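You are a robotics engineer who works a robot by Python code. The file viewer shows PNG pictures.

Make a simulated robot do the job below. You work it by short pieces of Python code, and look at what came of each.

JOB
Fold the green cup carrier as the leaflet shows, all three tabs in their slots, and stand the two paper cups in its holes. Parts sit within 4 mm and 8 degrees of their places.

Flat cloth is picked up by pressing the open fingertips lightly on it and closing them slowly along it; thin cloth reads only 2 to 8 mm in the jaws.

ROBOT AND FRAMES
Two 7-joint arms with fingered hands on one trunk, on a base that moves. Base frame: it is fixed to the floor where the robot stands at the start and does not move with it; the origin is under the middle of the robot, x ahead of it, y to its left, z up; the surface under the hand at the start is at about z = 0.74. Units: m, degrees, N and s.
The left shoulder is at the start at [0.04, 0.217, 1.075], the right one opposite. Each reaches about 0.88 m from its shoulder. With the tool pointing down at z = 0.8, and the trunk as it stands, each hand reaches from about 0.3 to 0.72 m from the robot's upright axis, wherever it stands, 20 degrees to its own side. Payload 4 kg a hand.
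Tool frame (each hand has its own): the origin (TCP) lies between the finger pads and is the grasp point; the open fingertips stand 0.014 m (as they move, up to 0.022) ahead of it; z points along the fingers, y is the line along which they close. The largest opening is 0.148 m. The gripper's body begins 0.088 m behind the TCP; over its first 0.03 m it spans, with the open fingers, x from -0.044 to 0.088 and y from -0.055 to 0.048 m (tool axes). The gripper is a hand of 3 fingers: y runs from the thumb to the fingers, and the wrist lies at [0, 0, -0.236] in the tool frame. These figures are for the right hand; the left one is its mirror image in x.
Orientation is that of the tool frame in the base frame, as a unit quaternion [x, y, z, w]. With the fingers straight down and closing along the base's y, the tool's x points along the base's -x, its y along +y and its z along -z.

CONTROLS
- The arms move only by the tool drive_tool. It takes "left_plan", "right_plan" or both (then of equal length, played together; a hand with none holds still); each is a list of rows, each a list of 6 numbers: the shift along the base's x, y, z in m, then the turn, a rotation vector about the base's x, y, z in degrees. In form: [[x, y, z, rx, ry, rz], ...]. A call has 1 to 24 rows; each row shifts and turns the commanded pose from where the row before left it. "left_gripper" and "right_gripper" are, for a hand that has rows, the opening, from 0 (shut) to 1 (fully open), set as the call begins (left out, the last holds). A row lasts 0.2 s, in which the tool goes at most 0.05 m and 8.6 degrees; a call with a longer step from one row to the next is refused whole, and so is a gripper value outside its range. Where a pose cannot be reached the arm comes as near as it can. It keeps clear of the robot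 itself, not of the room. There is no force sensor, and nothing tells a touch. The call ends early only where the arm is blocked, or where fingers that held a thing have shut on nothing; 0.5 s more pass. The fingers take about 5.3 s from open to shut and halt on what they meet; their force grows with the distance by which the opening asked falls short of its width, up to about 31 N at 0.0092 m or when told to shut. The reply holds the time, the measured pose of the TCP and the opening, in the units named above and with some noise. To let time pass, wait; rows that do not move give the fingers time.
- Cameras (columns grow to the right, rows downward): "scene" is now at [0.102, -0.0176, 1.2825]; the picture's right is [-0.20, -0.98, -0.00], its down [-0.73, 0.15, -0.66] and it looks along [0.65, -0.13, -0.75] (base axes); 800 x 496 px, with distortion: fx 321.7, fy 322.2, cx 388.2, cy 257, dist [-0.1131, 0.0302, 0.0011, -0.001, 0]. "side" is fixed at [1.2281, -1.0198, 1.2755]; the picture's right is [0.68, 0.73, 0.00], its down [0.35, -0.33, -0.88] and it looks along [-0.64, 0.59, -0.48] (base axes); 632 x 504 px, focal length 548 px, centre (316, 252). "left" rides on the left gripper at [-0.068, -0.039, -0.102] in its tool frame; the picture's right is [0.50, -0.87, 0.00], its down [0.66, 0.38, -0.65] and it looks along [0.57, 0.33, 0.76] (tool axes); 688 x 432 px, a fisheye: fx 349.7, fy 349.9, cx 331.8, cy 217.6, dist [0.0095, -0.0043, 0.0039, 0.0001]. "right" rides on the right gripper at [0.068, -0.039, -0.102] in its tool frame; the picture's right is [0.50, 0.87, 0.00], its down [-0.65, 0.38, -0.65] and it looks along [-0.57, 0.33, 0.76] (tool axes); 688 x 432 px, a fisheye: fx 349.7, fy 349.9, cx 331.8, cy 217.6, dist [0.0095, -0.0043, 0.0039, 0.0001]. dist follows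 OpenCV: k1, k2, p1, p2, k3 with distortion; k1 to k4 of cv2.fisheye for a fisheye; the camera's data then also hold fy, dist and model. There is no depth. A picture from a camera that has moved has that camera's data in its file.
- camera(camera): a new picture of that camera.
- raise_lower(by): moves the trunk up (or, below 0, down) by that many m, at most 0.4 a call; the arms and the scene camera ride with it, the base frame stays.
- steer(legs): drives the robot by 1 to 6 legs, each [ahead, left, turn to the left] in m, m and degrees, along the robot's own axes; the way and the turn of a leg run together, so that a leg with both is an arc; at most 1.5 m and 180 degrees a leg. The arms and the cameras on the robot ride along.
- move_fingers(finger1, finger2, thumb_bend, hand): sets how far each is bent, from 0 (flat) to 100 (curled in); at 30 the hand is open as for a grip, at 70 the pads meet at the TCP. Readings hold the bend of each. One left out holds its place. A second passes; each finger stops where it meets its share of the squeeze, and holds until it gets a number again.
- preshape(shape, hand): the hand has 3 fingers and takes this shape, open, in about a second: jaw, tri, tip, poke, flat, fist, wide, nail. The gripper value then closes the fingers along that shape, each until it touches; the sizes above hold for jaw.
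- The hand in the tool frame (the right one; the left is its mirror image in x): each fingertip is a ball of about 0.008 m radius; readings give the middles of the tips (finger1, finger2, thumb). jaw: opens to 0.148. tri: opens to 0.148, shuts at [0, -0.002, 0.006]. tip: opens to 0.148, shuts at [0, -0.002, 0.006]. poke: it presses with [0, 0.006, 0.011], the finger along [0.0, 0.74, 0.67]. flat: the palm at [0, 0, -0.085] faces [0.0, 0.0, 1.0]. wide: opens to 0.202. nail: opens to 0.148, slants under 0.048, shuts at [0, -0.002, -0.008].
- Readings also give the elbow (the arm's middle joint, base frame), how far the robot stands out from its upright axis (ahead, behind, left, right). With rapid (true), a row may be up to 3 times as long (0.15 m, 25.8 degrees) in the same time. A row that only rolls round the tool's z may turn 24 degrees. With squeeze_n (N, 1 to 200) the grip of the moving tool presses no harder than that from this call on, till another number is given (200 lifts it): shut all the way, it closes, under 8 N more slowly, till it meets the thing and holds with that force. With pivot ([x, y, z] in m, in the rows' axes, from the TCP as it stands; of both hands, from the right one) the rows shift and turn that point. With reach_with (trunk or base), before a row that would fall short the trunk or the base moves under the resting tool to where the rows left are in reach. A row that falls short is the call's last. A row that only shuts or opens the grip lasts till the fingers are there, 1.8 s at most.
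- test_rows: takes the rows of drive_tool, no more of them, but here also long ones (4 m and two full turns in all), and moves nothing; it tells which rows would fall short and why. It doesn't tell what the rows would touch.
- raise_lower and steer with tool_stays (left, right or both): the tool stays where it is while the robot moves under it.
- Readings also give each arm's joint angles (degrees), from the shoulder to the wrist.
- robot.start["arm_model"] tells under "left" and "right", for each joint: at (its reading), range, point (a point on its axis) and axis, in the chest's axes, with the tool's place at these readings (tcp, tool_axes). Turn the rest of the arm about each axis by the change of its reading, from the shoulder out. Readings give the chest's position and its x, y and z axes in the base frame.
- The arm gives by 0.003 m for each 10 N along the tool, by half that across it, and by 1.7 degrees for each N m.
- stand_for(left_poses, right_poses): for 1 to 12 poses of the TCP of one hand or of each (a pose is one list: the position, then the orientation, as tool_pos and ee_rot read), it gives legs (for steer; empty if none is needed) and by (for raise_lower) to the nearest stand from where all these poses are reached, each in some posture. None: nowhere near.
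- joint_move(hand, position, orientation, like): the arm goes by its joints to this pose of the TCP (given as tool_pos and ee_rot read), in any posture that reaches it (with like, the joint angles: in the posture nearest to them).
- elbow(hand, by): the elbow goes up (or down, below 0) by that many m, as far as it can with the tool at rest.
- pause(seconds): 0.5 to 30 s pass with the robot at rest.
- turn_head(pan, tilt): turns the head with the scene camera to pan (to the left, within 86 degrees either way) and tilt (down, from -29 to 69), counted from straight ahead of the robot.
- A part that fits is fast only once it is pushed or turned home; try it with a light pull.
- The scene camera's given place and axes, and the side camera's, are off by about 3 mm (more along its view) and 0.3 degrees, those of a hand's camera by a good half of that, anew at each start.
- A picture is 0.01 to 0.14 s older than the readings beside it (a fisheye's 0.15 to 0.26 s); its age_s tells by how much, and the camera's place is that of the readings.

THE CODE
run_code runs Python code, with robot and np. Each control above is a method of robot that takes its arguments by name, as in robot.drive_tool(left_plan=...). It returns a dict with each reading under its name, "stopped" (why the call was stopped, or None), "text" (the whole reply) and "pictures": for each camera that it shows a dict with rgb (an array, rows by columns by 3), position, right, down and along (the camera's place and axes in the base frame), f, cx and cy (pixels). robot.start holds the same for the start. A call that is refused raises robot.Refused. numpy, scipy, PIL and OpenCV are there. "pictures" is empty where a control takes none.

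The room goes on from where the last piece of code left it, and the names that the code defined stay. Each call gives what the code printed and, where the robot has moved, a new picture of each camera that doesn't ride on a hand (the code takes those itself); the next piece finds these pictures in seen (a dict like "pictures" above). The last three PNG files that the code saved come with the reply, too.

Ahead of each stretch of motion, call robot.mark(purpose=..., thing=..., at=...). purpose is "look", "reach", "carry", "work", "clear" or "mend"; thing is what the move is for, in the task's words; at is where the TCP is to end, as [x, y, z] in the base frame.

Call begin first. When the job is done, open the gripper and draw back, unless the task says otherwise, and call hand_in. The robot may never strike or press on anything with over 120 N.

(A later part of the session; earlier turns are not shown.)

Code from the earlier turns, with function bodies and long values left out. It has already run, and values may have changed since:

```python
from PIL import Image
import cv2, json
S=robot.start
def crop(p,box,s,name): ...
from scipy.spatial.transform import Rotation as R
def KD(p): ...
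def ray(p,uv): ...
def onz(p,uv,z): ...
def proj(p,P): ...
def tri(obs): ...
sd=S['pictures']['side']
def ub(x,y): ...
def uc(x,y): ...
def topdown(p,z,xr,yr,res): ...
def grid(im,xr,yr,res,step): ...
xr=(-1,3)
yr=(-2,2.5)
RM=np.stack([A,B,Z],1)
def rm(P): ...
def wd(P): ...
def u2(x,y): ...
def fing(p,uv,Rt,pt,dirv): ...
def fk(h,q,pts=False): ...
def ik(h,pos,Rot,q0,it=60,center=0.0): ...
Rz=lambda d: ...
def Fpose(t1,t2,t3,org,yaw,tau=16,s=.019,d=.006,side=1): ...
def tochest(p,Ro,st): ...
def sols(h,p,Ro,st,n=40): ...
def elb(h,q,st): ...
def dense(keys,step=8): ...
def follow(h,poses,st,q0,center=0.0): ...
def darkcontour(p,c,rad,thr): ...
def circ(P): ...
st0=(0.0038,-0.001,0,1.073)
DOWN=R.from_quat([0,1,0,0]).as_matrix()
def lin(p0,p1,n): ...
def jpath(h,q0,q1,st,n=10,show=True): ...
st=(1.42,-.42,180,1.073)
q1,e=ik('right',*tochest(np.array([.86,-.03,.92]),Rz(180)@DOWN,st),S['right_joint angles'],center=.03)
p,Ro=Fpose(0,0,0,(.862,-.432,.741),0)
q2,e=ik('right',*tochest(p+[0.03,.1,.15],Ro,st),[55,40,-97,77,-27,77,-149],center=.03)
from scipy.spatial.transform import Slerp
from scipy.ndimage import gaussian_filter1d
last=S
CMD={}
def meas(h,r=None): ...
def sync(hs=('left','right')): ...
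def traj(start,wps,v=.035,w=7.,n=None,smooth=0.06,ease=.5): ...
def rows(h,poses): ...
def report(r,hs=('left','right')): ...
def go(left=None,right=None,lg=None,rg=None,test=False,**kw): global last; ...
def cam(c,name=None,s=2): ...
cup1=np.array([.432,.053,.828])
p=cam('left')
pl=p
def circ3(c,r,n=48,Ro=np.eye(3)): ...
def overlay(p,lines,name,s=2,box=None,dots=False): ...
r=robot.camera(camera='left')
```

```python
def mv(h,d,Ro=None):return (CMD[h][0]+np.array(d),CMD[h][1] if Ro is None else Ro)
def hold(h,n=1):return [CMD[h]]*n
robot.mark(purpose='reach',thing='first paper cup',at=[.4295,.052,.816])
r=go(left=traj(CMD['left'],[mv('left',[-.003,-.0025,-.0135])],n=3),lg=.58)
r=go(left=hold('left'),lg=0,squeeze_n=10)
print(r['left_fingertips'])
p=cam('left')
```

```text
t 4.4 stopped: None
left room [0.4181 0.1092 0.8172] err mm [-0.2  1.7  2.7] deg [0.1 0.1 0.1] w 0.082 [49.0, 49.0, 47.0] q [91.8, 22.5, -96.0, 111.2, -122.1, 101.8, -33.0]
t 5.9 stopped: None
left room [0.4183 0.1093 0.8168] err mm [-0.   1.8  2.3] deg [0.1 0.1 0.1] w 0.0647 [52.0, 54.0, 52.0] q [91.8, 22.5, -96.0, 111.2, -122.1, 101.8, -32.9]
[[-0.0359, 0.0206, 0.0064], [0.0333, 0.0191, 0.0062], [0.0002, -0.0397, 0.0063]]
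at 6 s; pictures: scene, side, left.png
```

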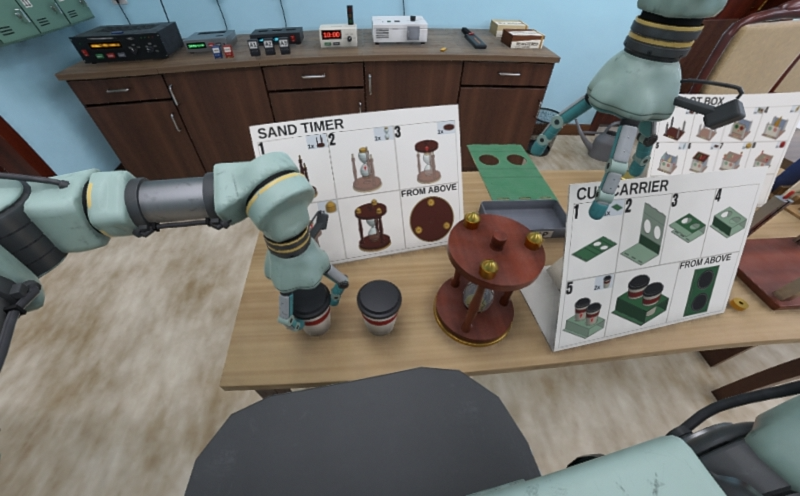

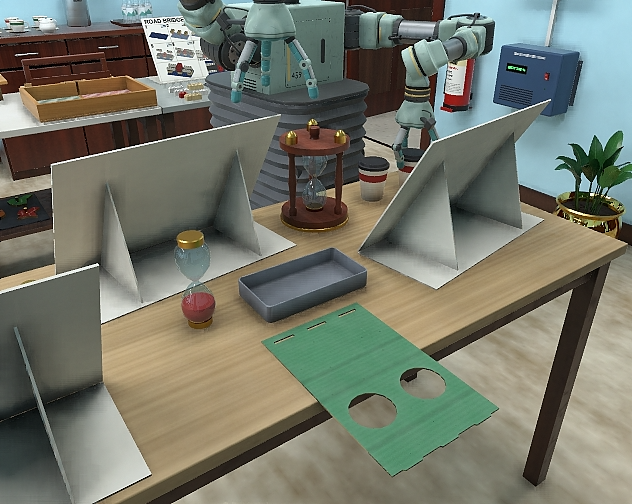

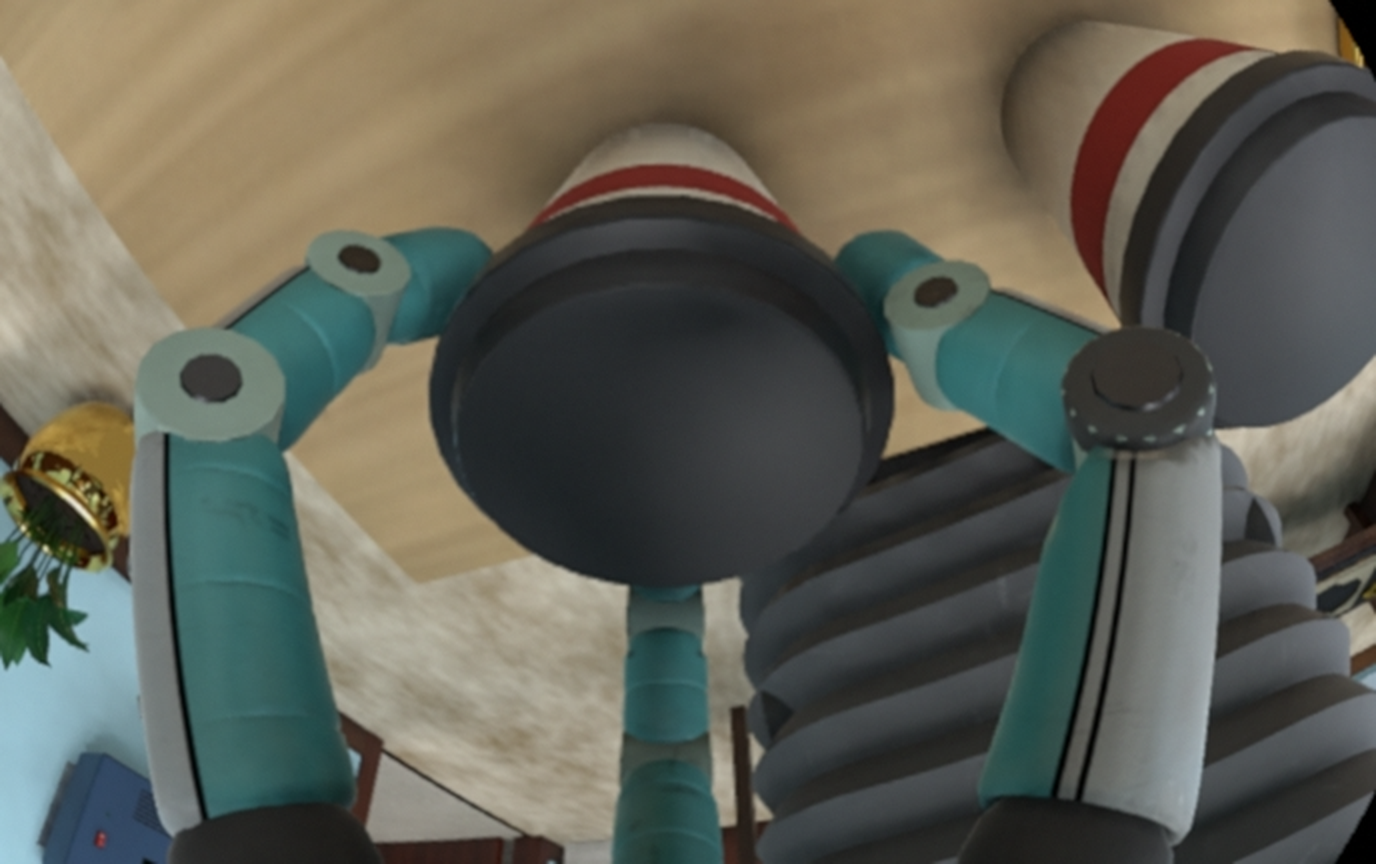

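```python
robot.mark(purpose='carry',thing='first paper cup',at=[.40,.11,.90])
r=go(left=traj(CMD['left'],[mv('left',[0,0,.04]),mv('left',[-.03,.06,.085])],v=.025))
p=cam('left',s=1.2)
robot.mark(purpose='look',thing='way round the table',at=[.40,.11,.90])
last=robot.turn_head(pan=55,tilt=48)
sc2=last['pictures']['scene']
xr=(-1,3);yr=(-1,2.5)
Image.fromarray(grid(topdown(sc2,0,xr,yr,.004),xr,yr,.004,.5)).save('a.png')
```

```text
t 7.8 stopped: None
left room [0.3792 0.1647 0.9008] err mm [-1.4  1.7  1.3] deg [-0.   0.1  0.1] w 0.0646 [52.0, 54.0, 52.0] q [101.6, 32.9, -91.6, 121.6, -113.9, 108.0, -36.1]
Traceback (most recent call last):
  File "code12", line 7, in <module>
    sc2=last['pictures']['scene']
        ~~~~~~~~~~~~~~~~^^^^^^^^^
KeyError: 'scene'
at 10 s; pictures: scene, side, left.png
```

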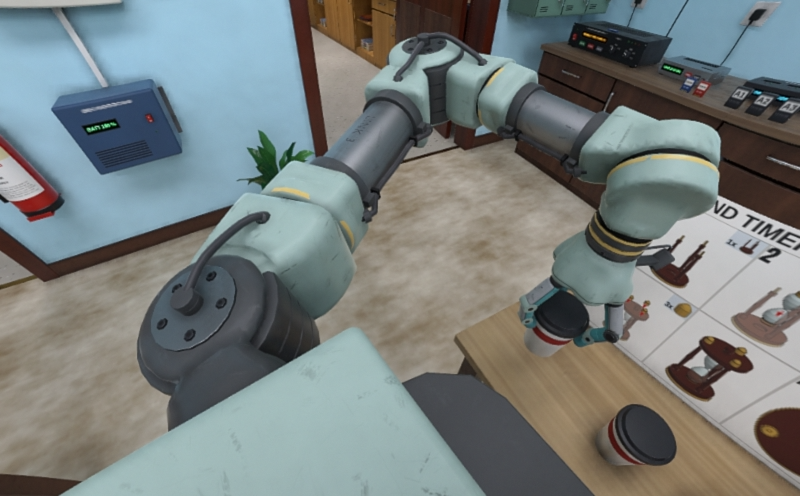

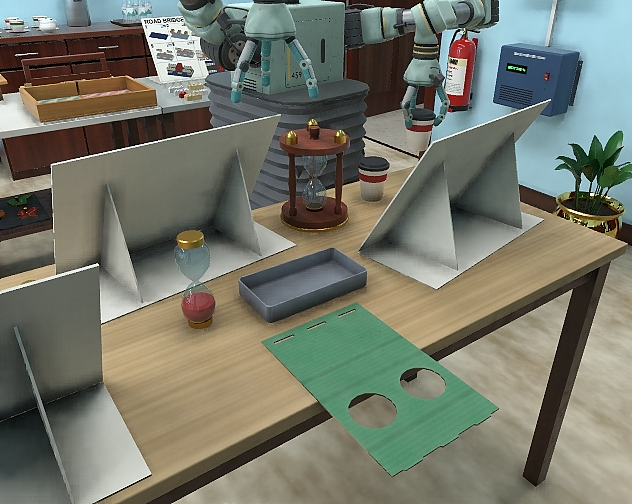

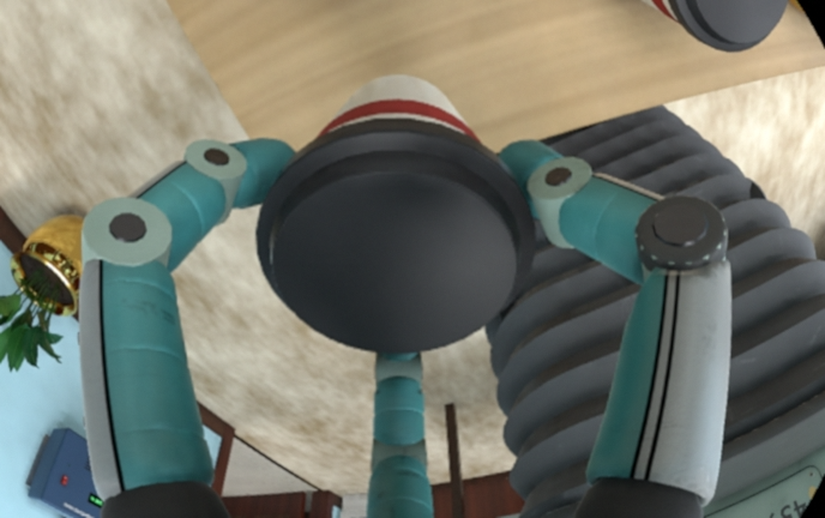

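```python
sc2=seen['scene']
x=tri([(p,(52/1.2,275/1.2)),(sd,(592,203))]);print('plant',rm(x[0]),x[1])
x=tri([(sc2,(272,165)),(sd,(592,165))]);print('leaves',rm(x[0]),x[1])
print(robot.test_rows(right_plan=[[.005,0,-.232,0,0,0]])['text'])
robot.mark(purpose='reach',thing='second paper cup',at=[.408,-.068,.816])
last=robot.steer(legs=[[0,.29,0]]);print(last['text']);sync()
p=cam('right')
```

```text
plant [0.2339 1.4001 0.2892] [np.float64(0.020454492232503136), np.float64(0.020454492232503303)]
leaves [0.1713 1.4823 0.4579] [np.float64(0.01613367475862474), np.float64(0.01613367475862463)]
every row is in reach
right fingertips at the last pose, as now bent (base frame): [[0.336, -0.322, 0.812], [0.478, -0.322, 0.812], [0.407, -0.445, 0.811]]
clock: 11.7
left_tool_pos: [0.3972, 0.3989, 0.9012]
left_ee_rot: [0.0, 1.0, 0.0, 0.0]
left_gripper_width: 0.0644
left_shape: jaw
left_bend: [52.0, 54.0, 52.0]
left_fingertips: [[-0.0359, 0.0206, 0.0064], [0.0333, 0.0191, 0.0062], [0.0002, -0.0397, 0.0063]]
left_joint angles: [101.6, 33.1, -91.5, 121.7, -113.8, 107.9, -36.2]
left_elbow: [0.3555, 0.676, 1.1403]
right_tool_pos: [0.402, -0.0775, 1.047]
right_ee_rot: [0.001, 1.0, 0.003, -0.001]
right_gripper_width: 0.148
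right_shape: jaw
right_bend: [30.0, 30.0, 30.0]
right_fingertips: [[0.0709, 0.041, 0.0059], [-0.0712, 0.0409, 0.0061], [0.0004, -0.0821, 0.0059]]
right_joint angles: [-13.7, 141.0, 13.0, 105.8, -67.8, 86.3, 85.7]
right_elbow: [0.1351, -0.1514, 1.3475]
trunk travel left (down, up): [-0.244, 0.262]
robot x, y, heading: [-0.0, 0.2949, -0.1]
stands out: [0.492, 0.276, 0.449, 0.522]
chest position: [0.0031, 0.2867, 1.0738]
chest axes: [[1.0, -0.0004, -0.0039], [0.0005, 1.0, 0.0029], [0.0039, -0.0029, 1.0]]
head pan, tilt: [54.9, 48.0]
at 12 s; pictures: scene, side, right.png
```

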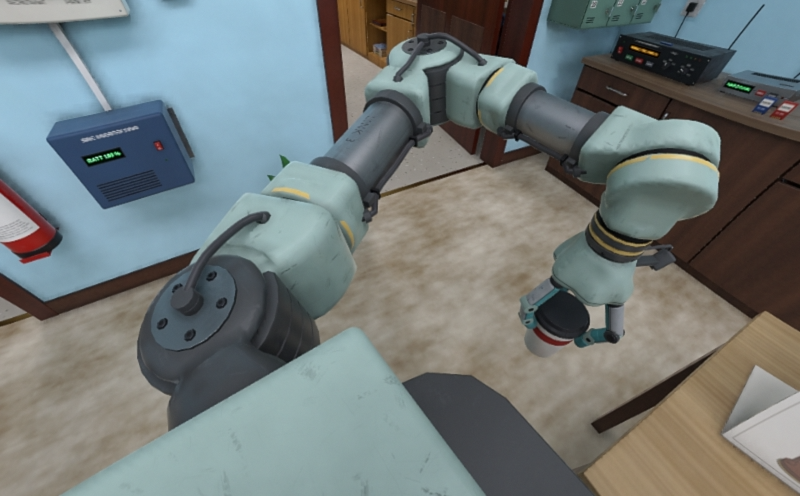

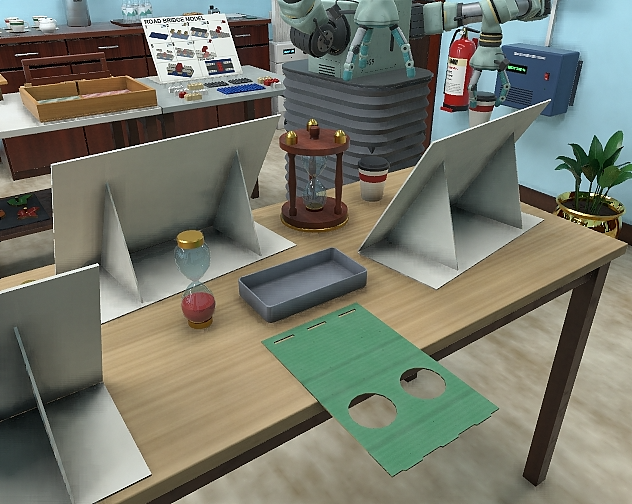

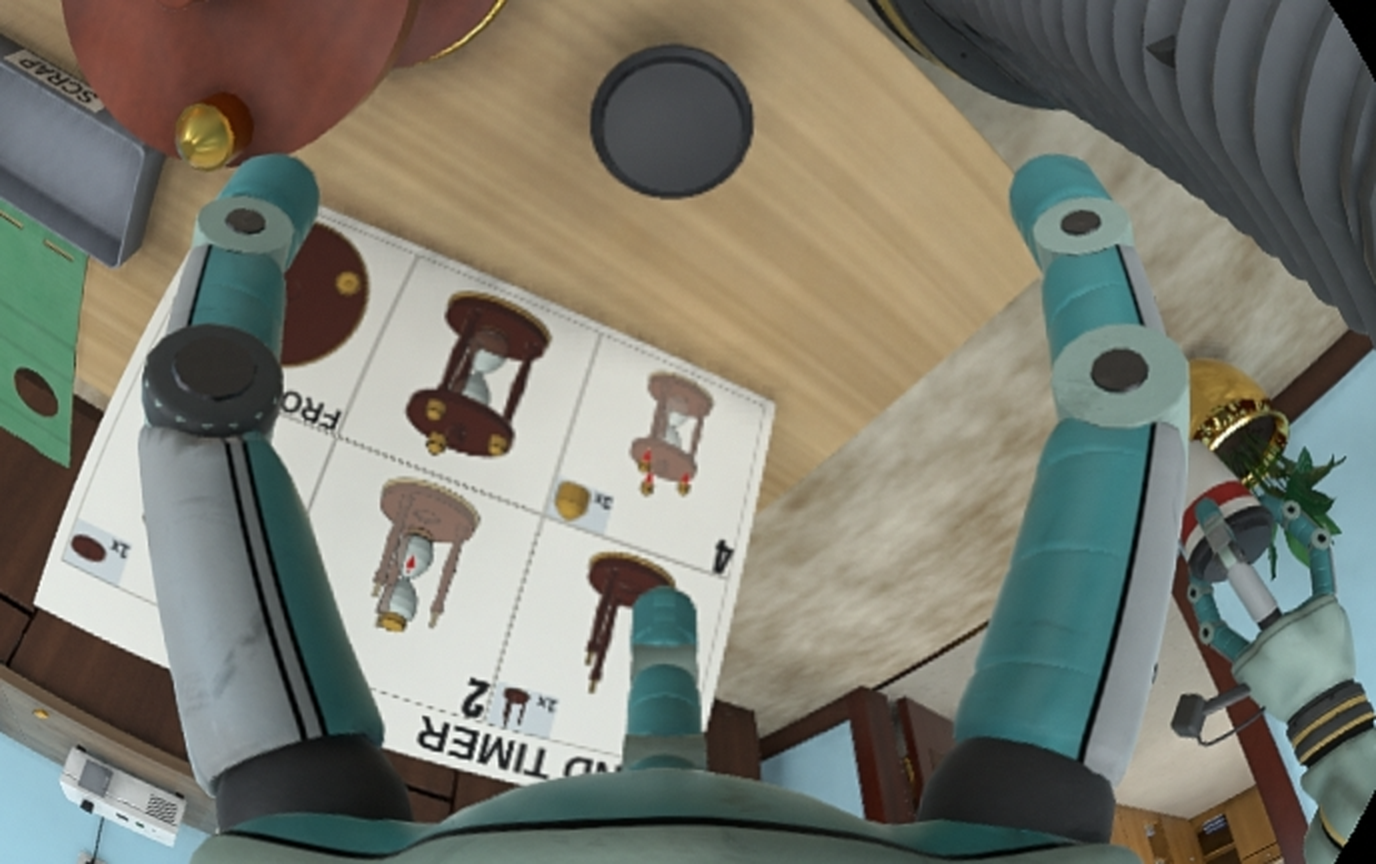

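```python
k=darkcontour(p,(336,60.5),39.5,0);c=circ(onz(p,k,.824));print(c)
cup2=np.array([(c[0]+.407)/2,(c[1]-.068)/2,.816])
assert np.linalg.norm(c[:2]-cup2[:2])<.005
r=go(right=traj(CMD['right'],[(cup2+[0,0,.09],DOWN),(cup2,DOWN)],v=.028),rg=.68)
p=cam('right',s=1.5)
overlay(p,[circ3([*cup2[:2],z],r_) for z,r_ in [(.74,.026),(.8205,.039),(.835,.033)]],'right.png',dots=True)
```

```text
[ 0.4103 -0.069   0.0384]
t 15.4 stopped: None
right room [ 0.4127 -0.0093  0.8183] err mm [-1.5  3.8  2.3] deg [-0.1 -0.   0. ] w 0.0987 [43.0, 43.0, 44.0] q [-43.4, 131.4, 17.6, 118.5, -91.2, 56.7, 120.5]
at 15 s; pictures: scene, side, right.png
```

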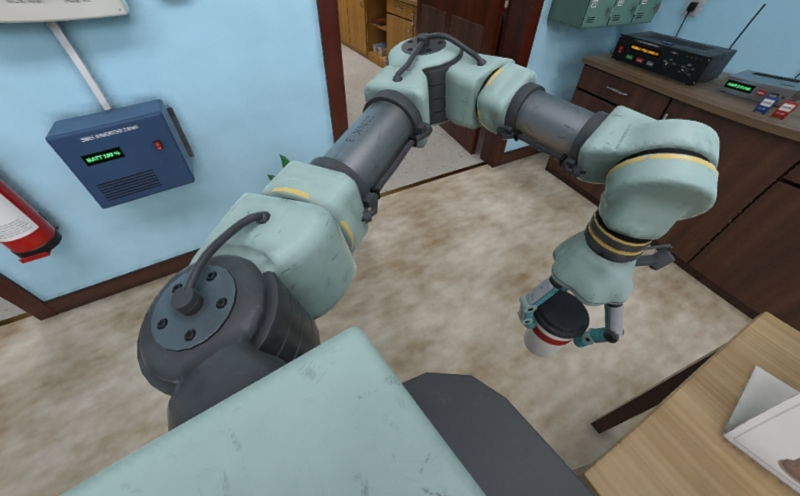

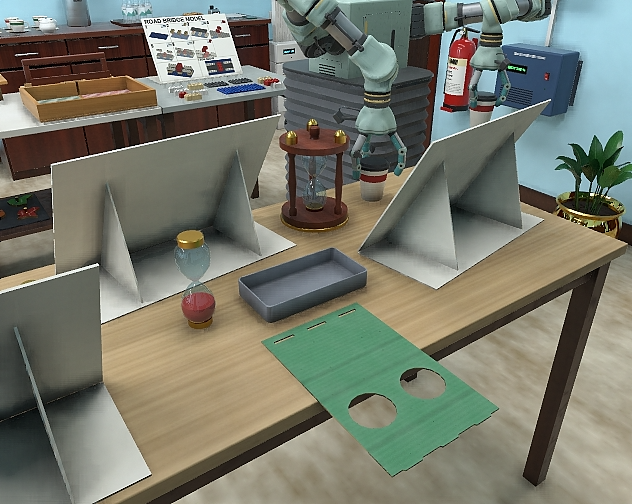

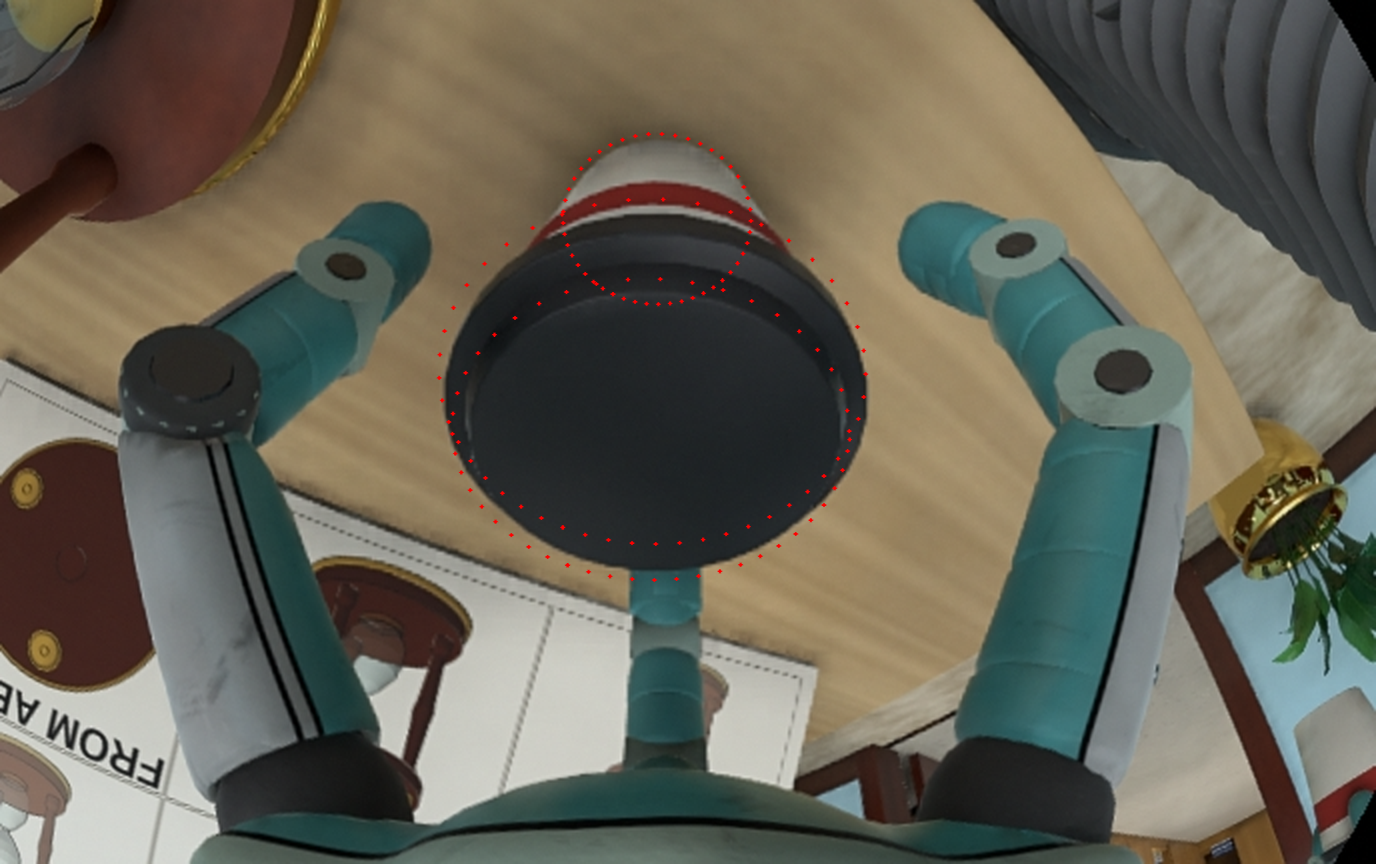

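```python
r=go(right=traj(CMD['right'],[mv('right',[.0022,-.0028,-.002])],n=2),rg=.58)
r=go(right=hold('right'),rg=0,squeeze_n=10);print(r['right_fingertips']);zg2=r['right_tool_pos'][2]
assert .055<r['right_gripper_width']<.075
robot.mark(purpose='carry',thing='both paper cups',at=wd([.84,.10,.817]).tolist())
r=go(right=traj(CMD['right'],[mv('right',[0,0,.04]),mv('right',[-.025,.01,.095])],v=.025))
p=cam('right',s=1.2)
def base():
    x,y,h=last['robot x, y, heading'];return np.r_[rm([x,y,0])[:2],h+7.7]
def leg(s0,s1):
    th=np.radians(s1[2]-s0[2]);d=Rz(-s0[2])[:2,:2]@(np.array(s1[:2])-s0[:2])
    V=np.eye(2) if abs(th)<1e-6 else np.array([[np.sin(th),np.cos(th)-1],[1-np.cos(th),np.sin(th)]])/th
    return [*map(float,np.linalg.solve(V,d)),float(s1[2]-s0[2])]
def sweep(s0,legs,n=40):
    s=np.array(s0,float);out=[s.copy()]
    for l in legs:
        for i in range(n):
            s[:2]+=Rz(s[2]+l[2]/n/2)[:2,:2]@np.array(l[:2])/n;s[2]+=l[2]/n;out.append(s.copy())
    return np.array(out)
way=[base(),(.55,.80,-84),(1.38,.10,-180)]
legs=[leg(np.array(a),b) for a,b in zip(way[:-1],way[1:])];print(way,legs)
def drawway(s0,legs):
    im=np.full((900,1000,3),255,np.uint8);px=lambda P:np.stack([(1.9-np.array(P)[:,1])*330,(2.2-np.array(P)[:,0])*330],1).astype(np.int32)
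    for poly in ([(.308,.26),(.905,.26),(.905,-1.1),(.308,-1.1)],[(.611,-.22),(.797,-.192),(.733,.219),(.547,.19)],[(1.91,1.63),(1.91,-1.1),(2.2,-1.1),(2.2,1.63)],circ3([.22,1.46,0],.24)[:,:2],[(-.5,1.78),(2.2,1.78)]):
        cv2.polylines(im,[px(poly)],True,(0,0,0),2)
    for s in sweep(s0,legs)[::4]:
        T=lambda P:np.array(P)@Rz(s[2])[:2,:2].T+s[:2]
        cv2.polylines(im,[px(T([(.29,.29),(.29,-.29),(-.28,-.29),(-.28,.29)]))],True,(0,0,255),1)
        for c in [(.397,.108),(.385,-.35)]:cv2.polylines(im,[px(T(circ3([*c,0],.08)[:,:2]))],True,(255,0,0),1)
    Image.fromarray(im).save('a.png')
drawway(way[0],legs)
```

```text
t 16.3 stopped: None
right room [ 0.4149 -0.013   0.8159] err mm [-1.8  2.6  1.9] deg [-0.1 -0.   0. ] w 0.0833 [48.0, 48.0, 48.0] q [-43.9, 131.3, 17.6, 117.7, -91.0, 56.6, 119.8]
t 18.1 stopped: None
right room [ 0.4151 -0.013   0.8154] err mm [-1.6  2.6  1.4] deg [-0.1 -0.   0. ] w 0.0632 [52.0, 53.0, 53.0] q [-44.0, 131.3, 17.6, 117.7, -91.0, 56.5, 119.9]
[[0.0346, 0.0213, 0.0058], [-0.0339, 0.0203, 0.0067], [0.0003, -0.0386, 0.0058]]
t 19.8 stopped: None
right room [ 0.3894 -0.0048  0.9123] err mm [-1.1  4.3  3.3] deg [-0.1 -0.   0. ] w 0.064 [52.0, 53.0, 53.0] q [-26.7, 131.8, 16.4, 122.1, -83.3, 68.6, 112.1]
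[array([-0.0395,  0.2924,  7.6   ]), (0.55, 0.8, -84), (1.38, 0.1, -180)] [[0.16659735465076628, 0.8512484112103168, -91.6], [-0.039655575753309545, 1.2233636837492188, -96.0]]
at 20 s; pictures: scene, side, right.png, a.png
```

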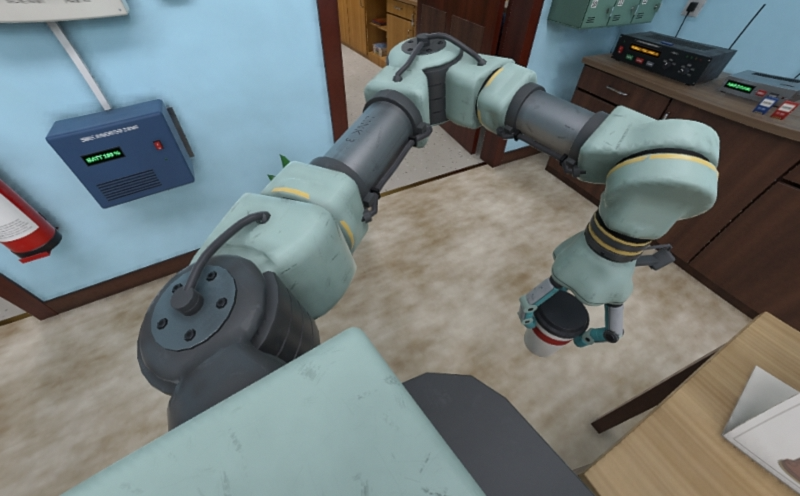

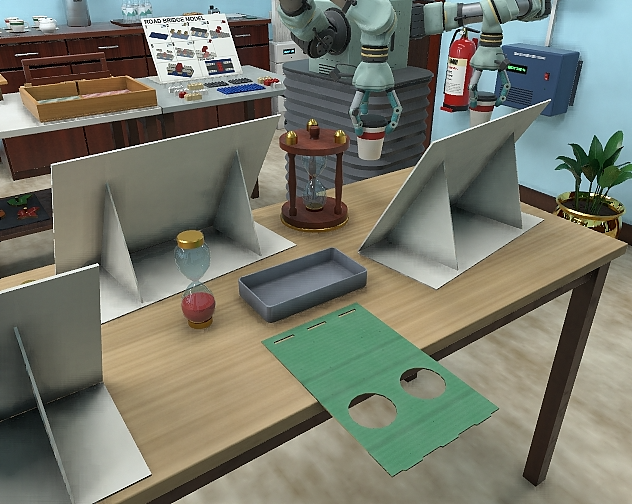

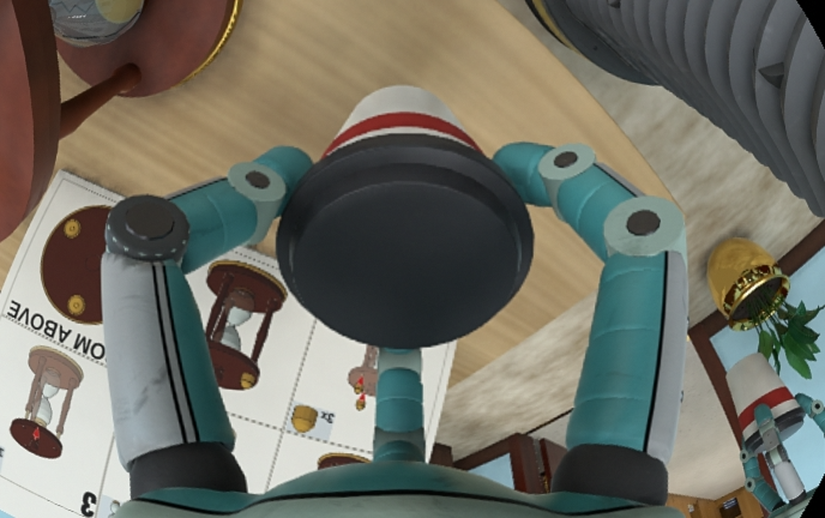

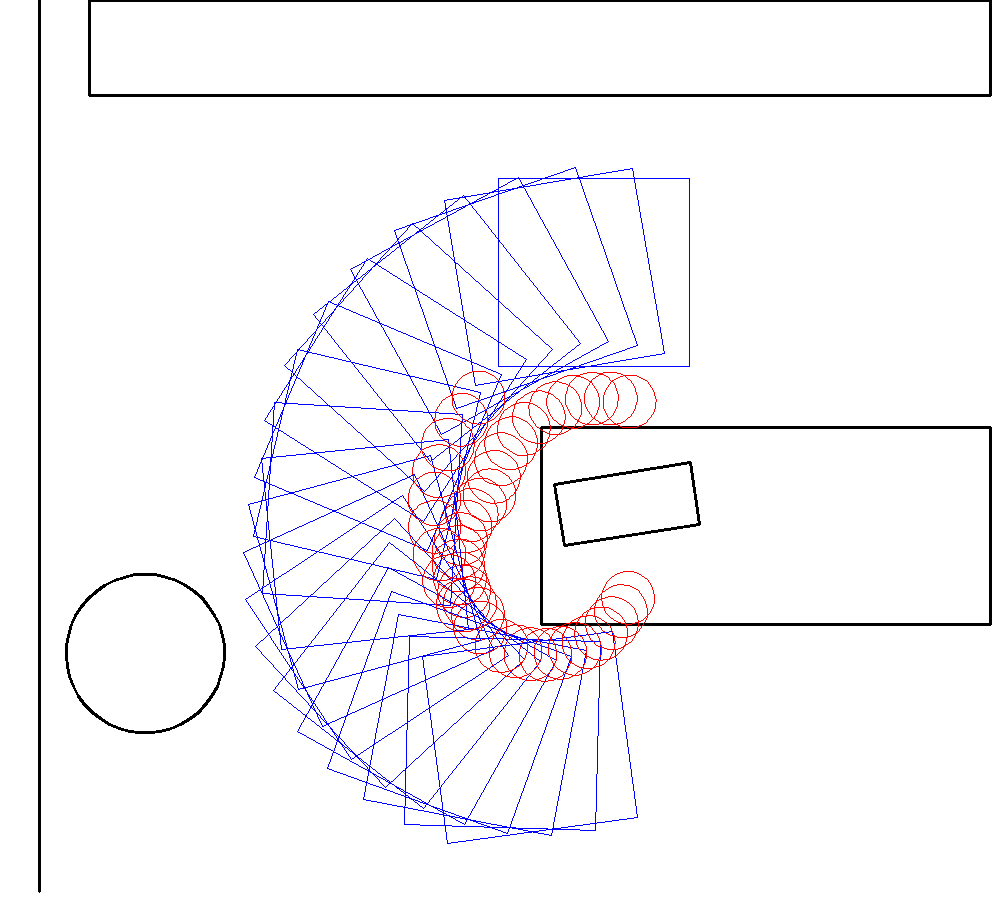

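```python
l=leg(base(),(.52,.765,-84));l=[x*.55 for x in l];print(l,sweep(base(),[l])[-1])
last=robot.steer(legs=[l]);print(last['stopped'],base(),last['clock'],last['left_gripper_width'],last['right_gripper_width'],last['stands out'])
```

```text
[0.0904440979566229, 0.4399418285470865, -50.38] [  0.1726   0.672  -42.78  ]
None [  0.1649   0.6753 -39.7   ] 23.0 0.0642 0.064 [0.493, 0.276, 0.452, 0.565]
at 23 s; pictures: scene, side
```

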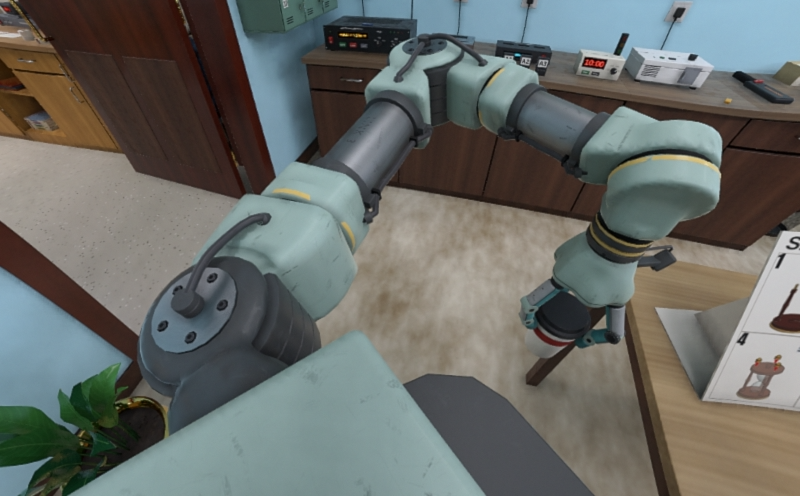

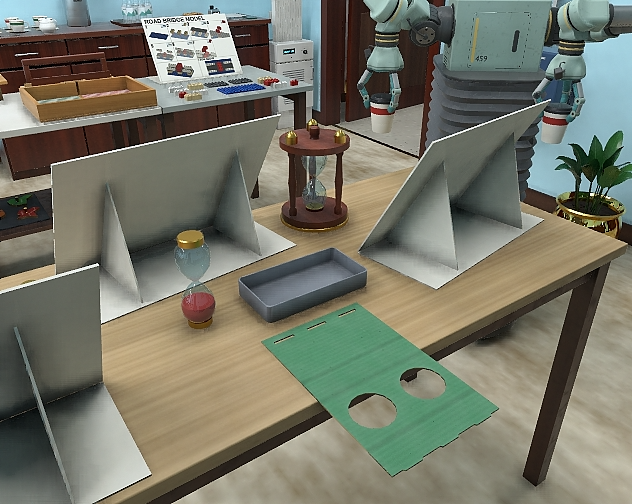

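```python
way=[base(),(.66,.78,-96),(1.385,.09,-181)]
legs=[leg(np.array(a),b) for a,b in zip(way[:-1],way[1:])];print(legs)
print('counter',rm(onz(seen['scene'],[(400,187),(590,220),(742,249)],0)))
last=robot.steer(legs=legs);print(last['stopped'],base(),last['clock'],last['left_gripper_width'],last['right_gripper_width'])
last=robot.turn_head(pan=5,tilt=46);sync();report(last);print(last['chest position'],last['chest axes'])
```

```text
[[0.0933902254033472, 0.5186506781403828, -56.300000000000004], [-0.09418779562007304, 1.0948536431663445, -85.0]]
counter [[ 1.9947  1.073   0.    ]
 [ 1.9969 -0.1563  0.    ]
 [ 1.9946 -1.0846  0.    ]]
None [  1.4328   0.1041 182.1   ] 31.6 0.0637 0.0637
t 33.2 stopped: None
left room [ 1.0379 -0.0273  0.9018] err mm [0. 0. 0.] deg [0. 0. 0.] w 0.0637 [52.0, 54.0, 53.0] q [101.6, 33.1, -91.5, 121.7, -113.8, 107.9, -36.1]
right room [1.036  0.4298 0.9119] err mm [0. 0. 0.] deg [0. 0. 0.] w 0.0637 [52.0, 53.0, 53.0] q [-26.7, 131.8, 16.5, 122.1, -83.2, 68.7, 112.1]
[1.4286, -0.0929, 1.0734] [[-0.9951, 0.0989, -0.0042], [-0.099, -0.9951, 0.0009], [-0.0041, 0.0013, 1.0]]
at 33 s; pictures: scene, side
```

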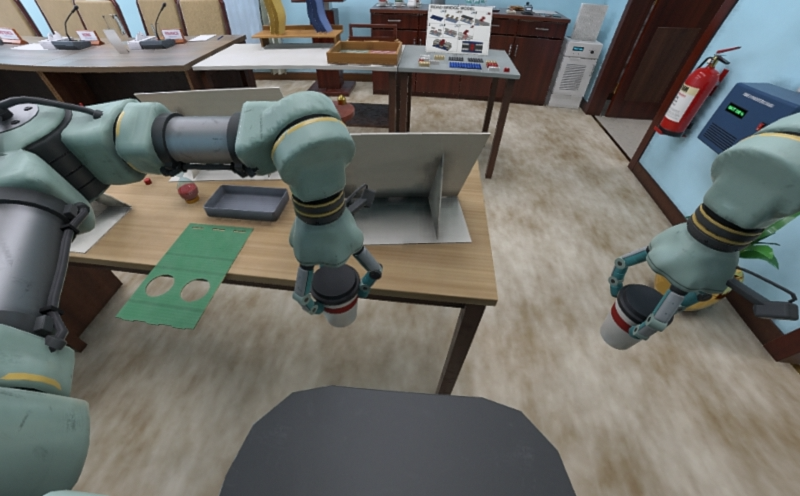

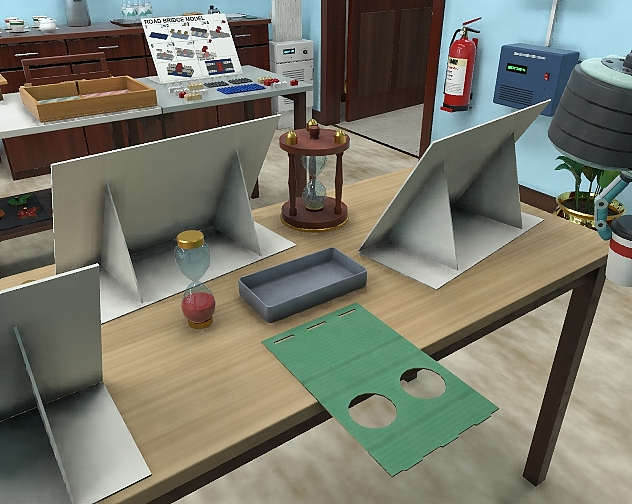

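```python
def topr(p,z,ar,br,res,step=None):
    a=np.arange(ar[0],ar[1],res);b=np.arange(br[0],br[1],res)
    Aa,Bb=np.meshgrid(a,b,indexing='ij');P=wd(np.stack([Aa,Bb,np.full_like(Aa,z)],-1).reshape(-1,3))
    uv=proj(p,P);d=P-p['position'];cs=d@p['along']/np.linalg.norm(d,axis=1)
    uv[cs<(0.1 if p.get('model')=='fisheye' else 0.45)]=-10
    uv=uv.reshape(*Aa.shape,2).astype(np.float32);im=cv2.remap(p['rgb'],uv[...,0],uv[...,1],cv2.INTER_CUBIC)
    if step:
        for x in np.arange(np.ceil(ar[0]/step)*step,ar[1],step):
            r=int(round((x-ar[0])/res));im[min(r,len(im)-1),::4]=(255,255,0);cv2.putText(im,'%.2f'%x,(2,r-2),0,.45,(255,0,0),1)
        for y in np.arange(np.ceil(br[0]/step)*step,br[1],step):
            c=int(round((y-br[0])/res));im[::4,min(c,im.shape[1]-1)]=(255,255,0);cv2.putText(im,'%.2f'%y,(c+2,12),0,.45,(255,0,0),1)
    return im
sc3=seen['scene']
Image.fromarray(topr(sc3,.741,(.5,1.1),(-.85,.3),.0008,.1)).save('a.png')
Image.fromarray(topr(sd,.741,(.5,1.1),(-.85,.3),.0008,.1)).save('b.png')
park1=wd([.845,-.015,.8165])
go(left=[(park1+[0,0,.04],CMD['left'][1]),(park1,CMD['left'][1])],test=True)
p=cam('left',s=1.2)
print(rm(onz(sd,u2(915,540),.742)))
```

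```text
every row is in reach
left fingertips at the last pose, as now bent (base frame): [[0.799, -0.147, 0.811], [0.867, -0.152, 0.81], [0.84, -0.089, 0.81]]
[[ 0.7729 -0.1102  0.742 ]]
at 33 s; pictures: scene, side, a.png, b.png, left.png
```

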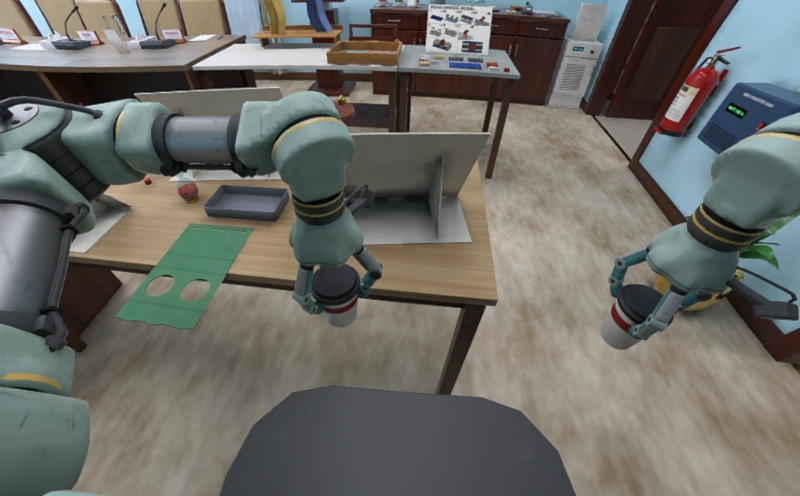

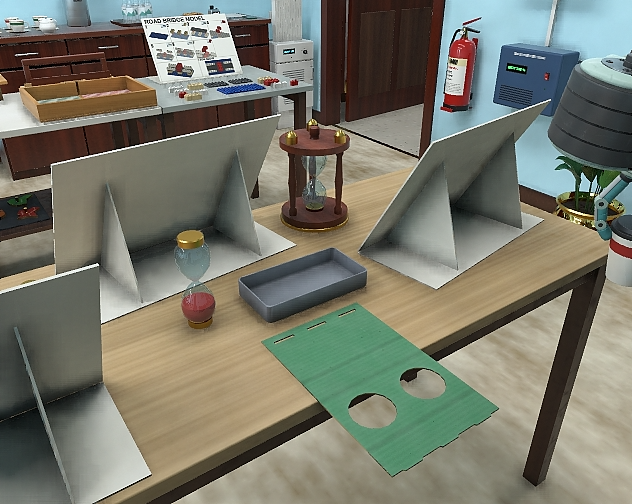

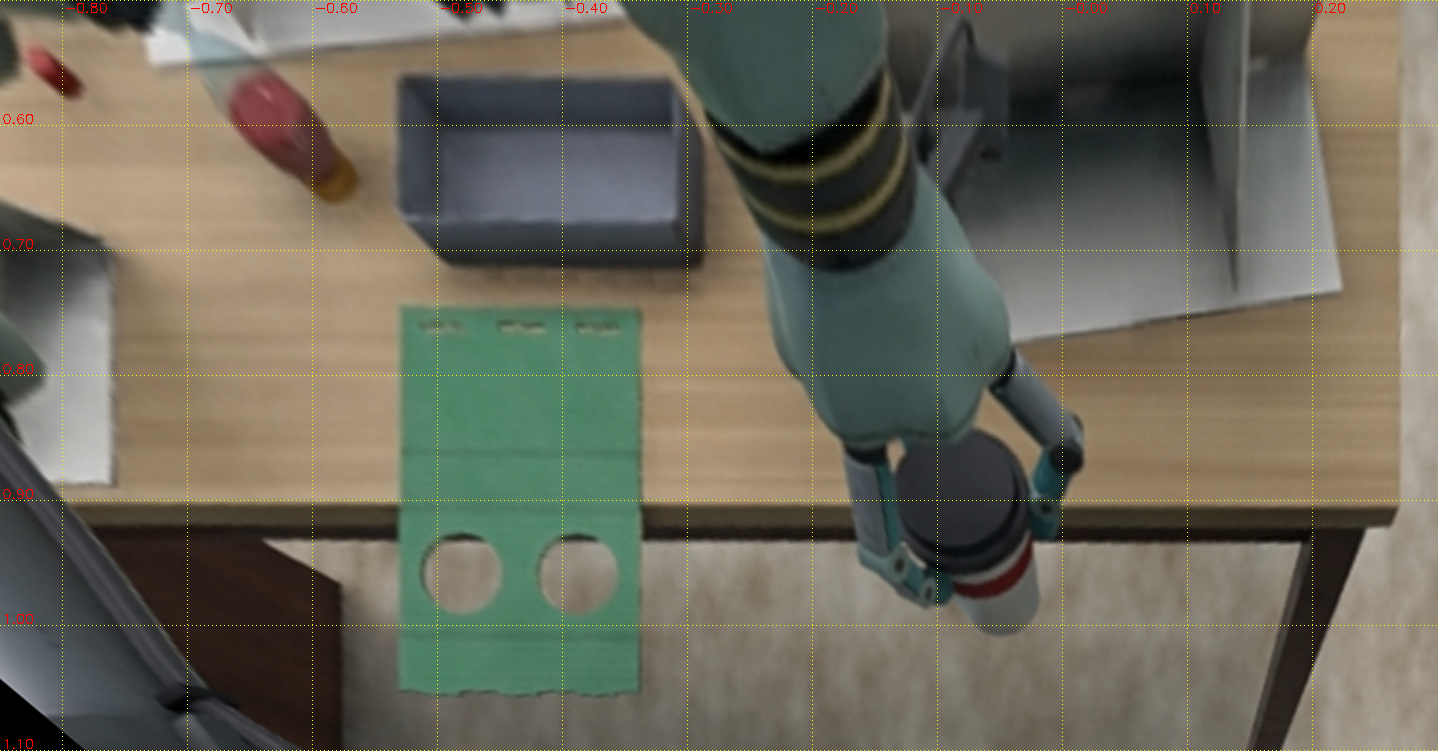

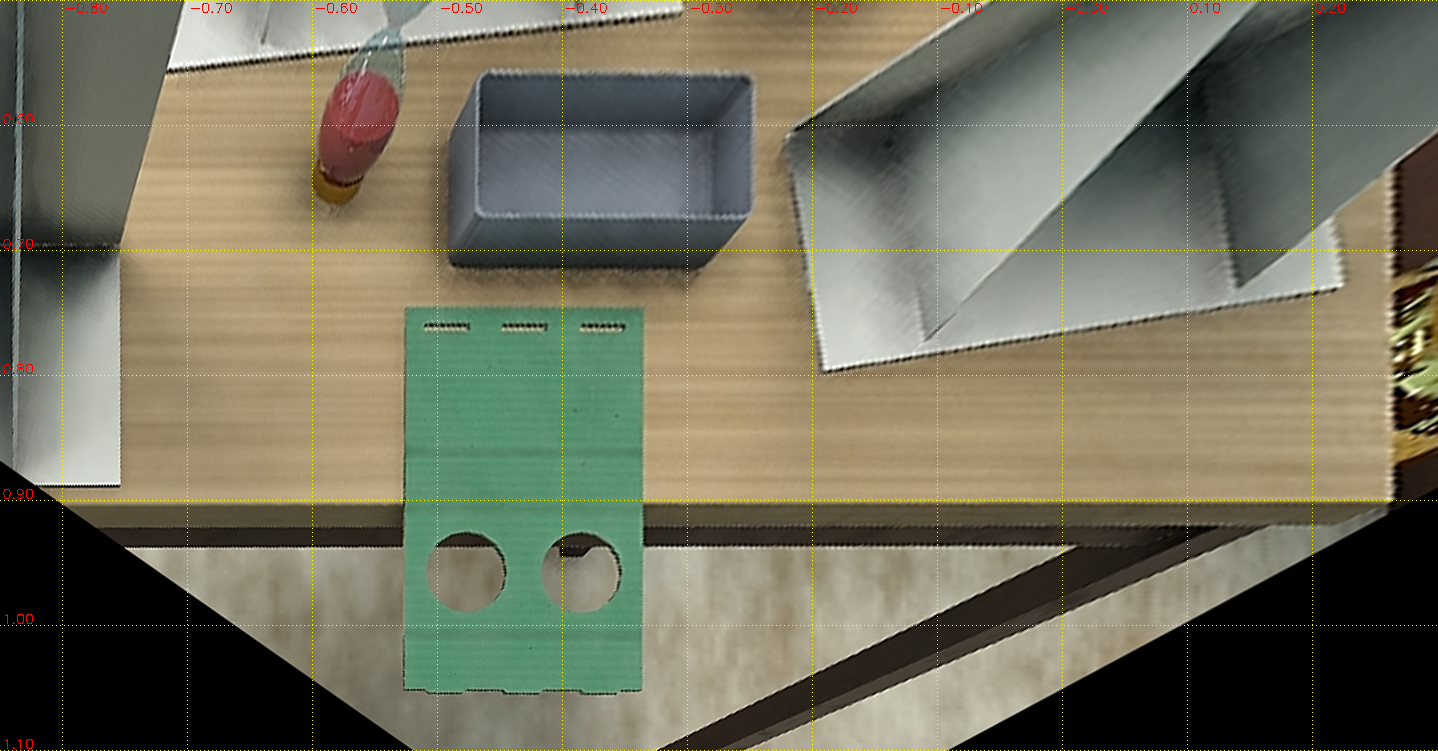

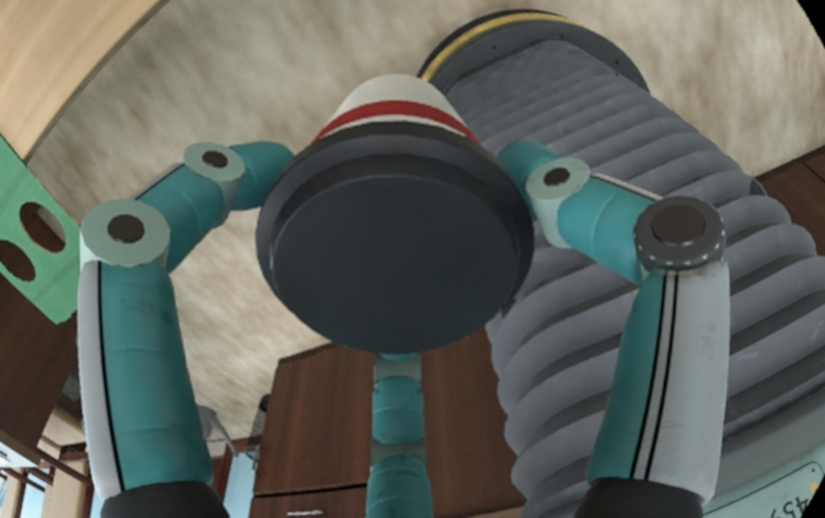

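```python
DR=lambda yaw:RM@Rz(yaw)@np.diag([1,-1,-1.])   # tool down, tool x at 'yaw' in the room frame
park1=wd([.845,-.015,.8172])
robot.mark(purpose='carry',thing='first paper cup',at=park1.tolist())
ps=traj(CMD['left'],[(park1+wd([.02,0,.05]),DR(2)),(park1+[0,0,.012],DR(2))],v=.03)+[(park1+[0,0,z],DR(2)) for z in (.005,.0015,0)]
r=go(left=ps)
p=cam('left',s=1.5)
```

```text
t 36.4 stopped: None
left room [ 0.8446 -0.0144  0.816 ] err mm [-0.4  0.6 -1.2] deg [0.  0.  0.1] w 0.0637 [52.0, 54.0, 53.0] q [93.5, 17.3, -100.5, 71.5, -114.0, 98.4, -66.7]
at 36 s; pictures: scene, side, left.png
```

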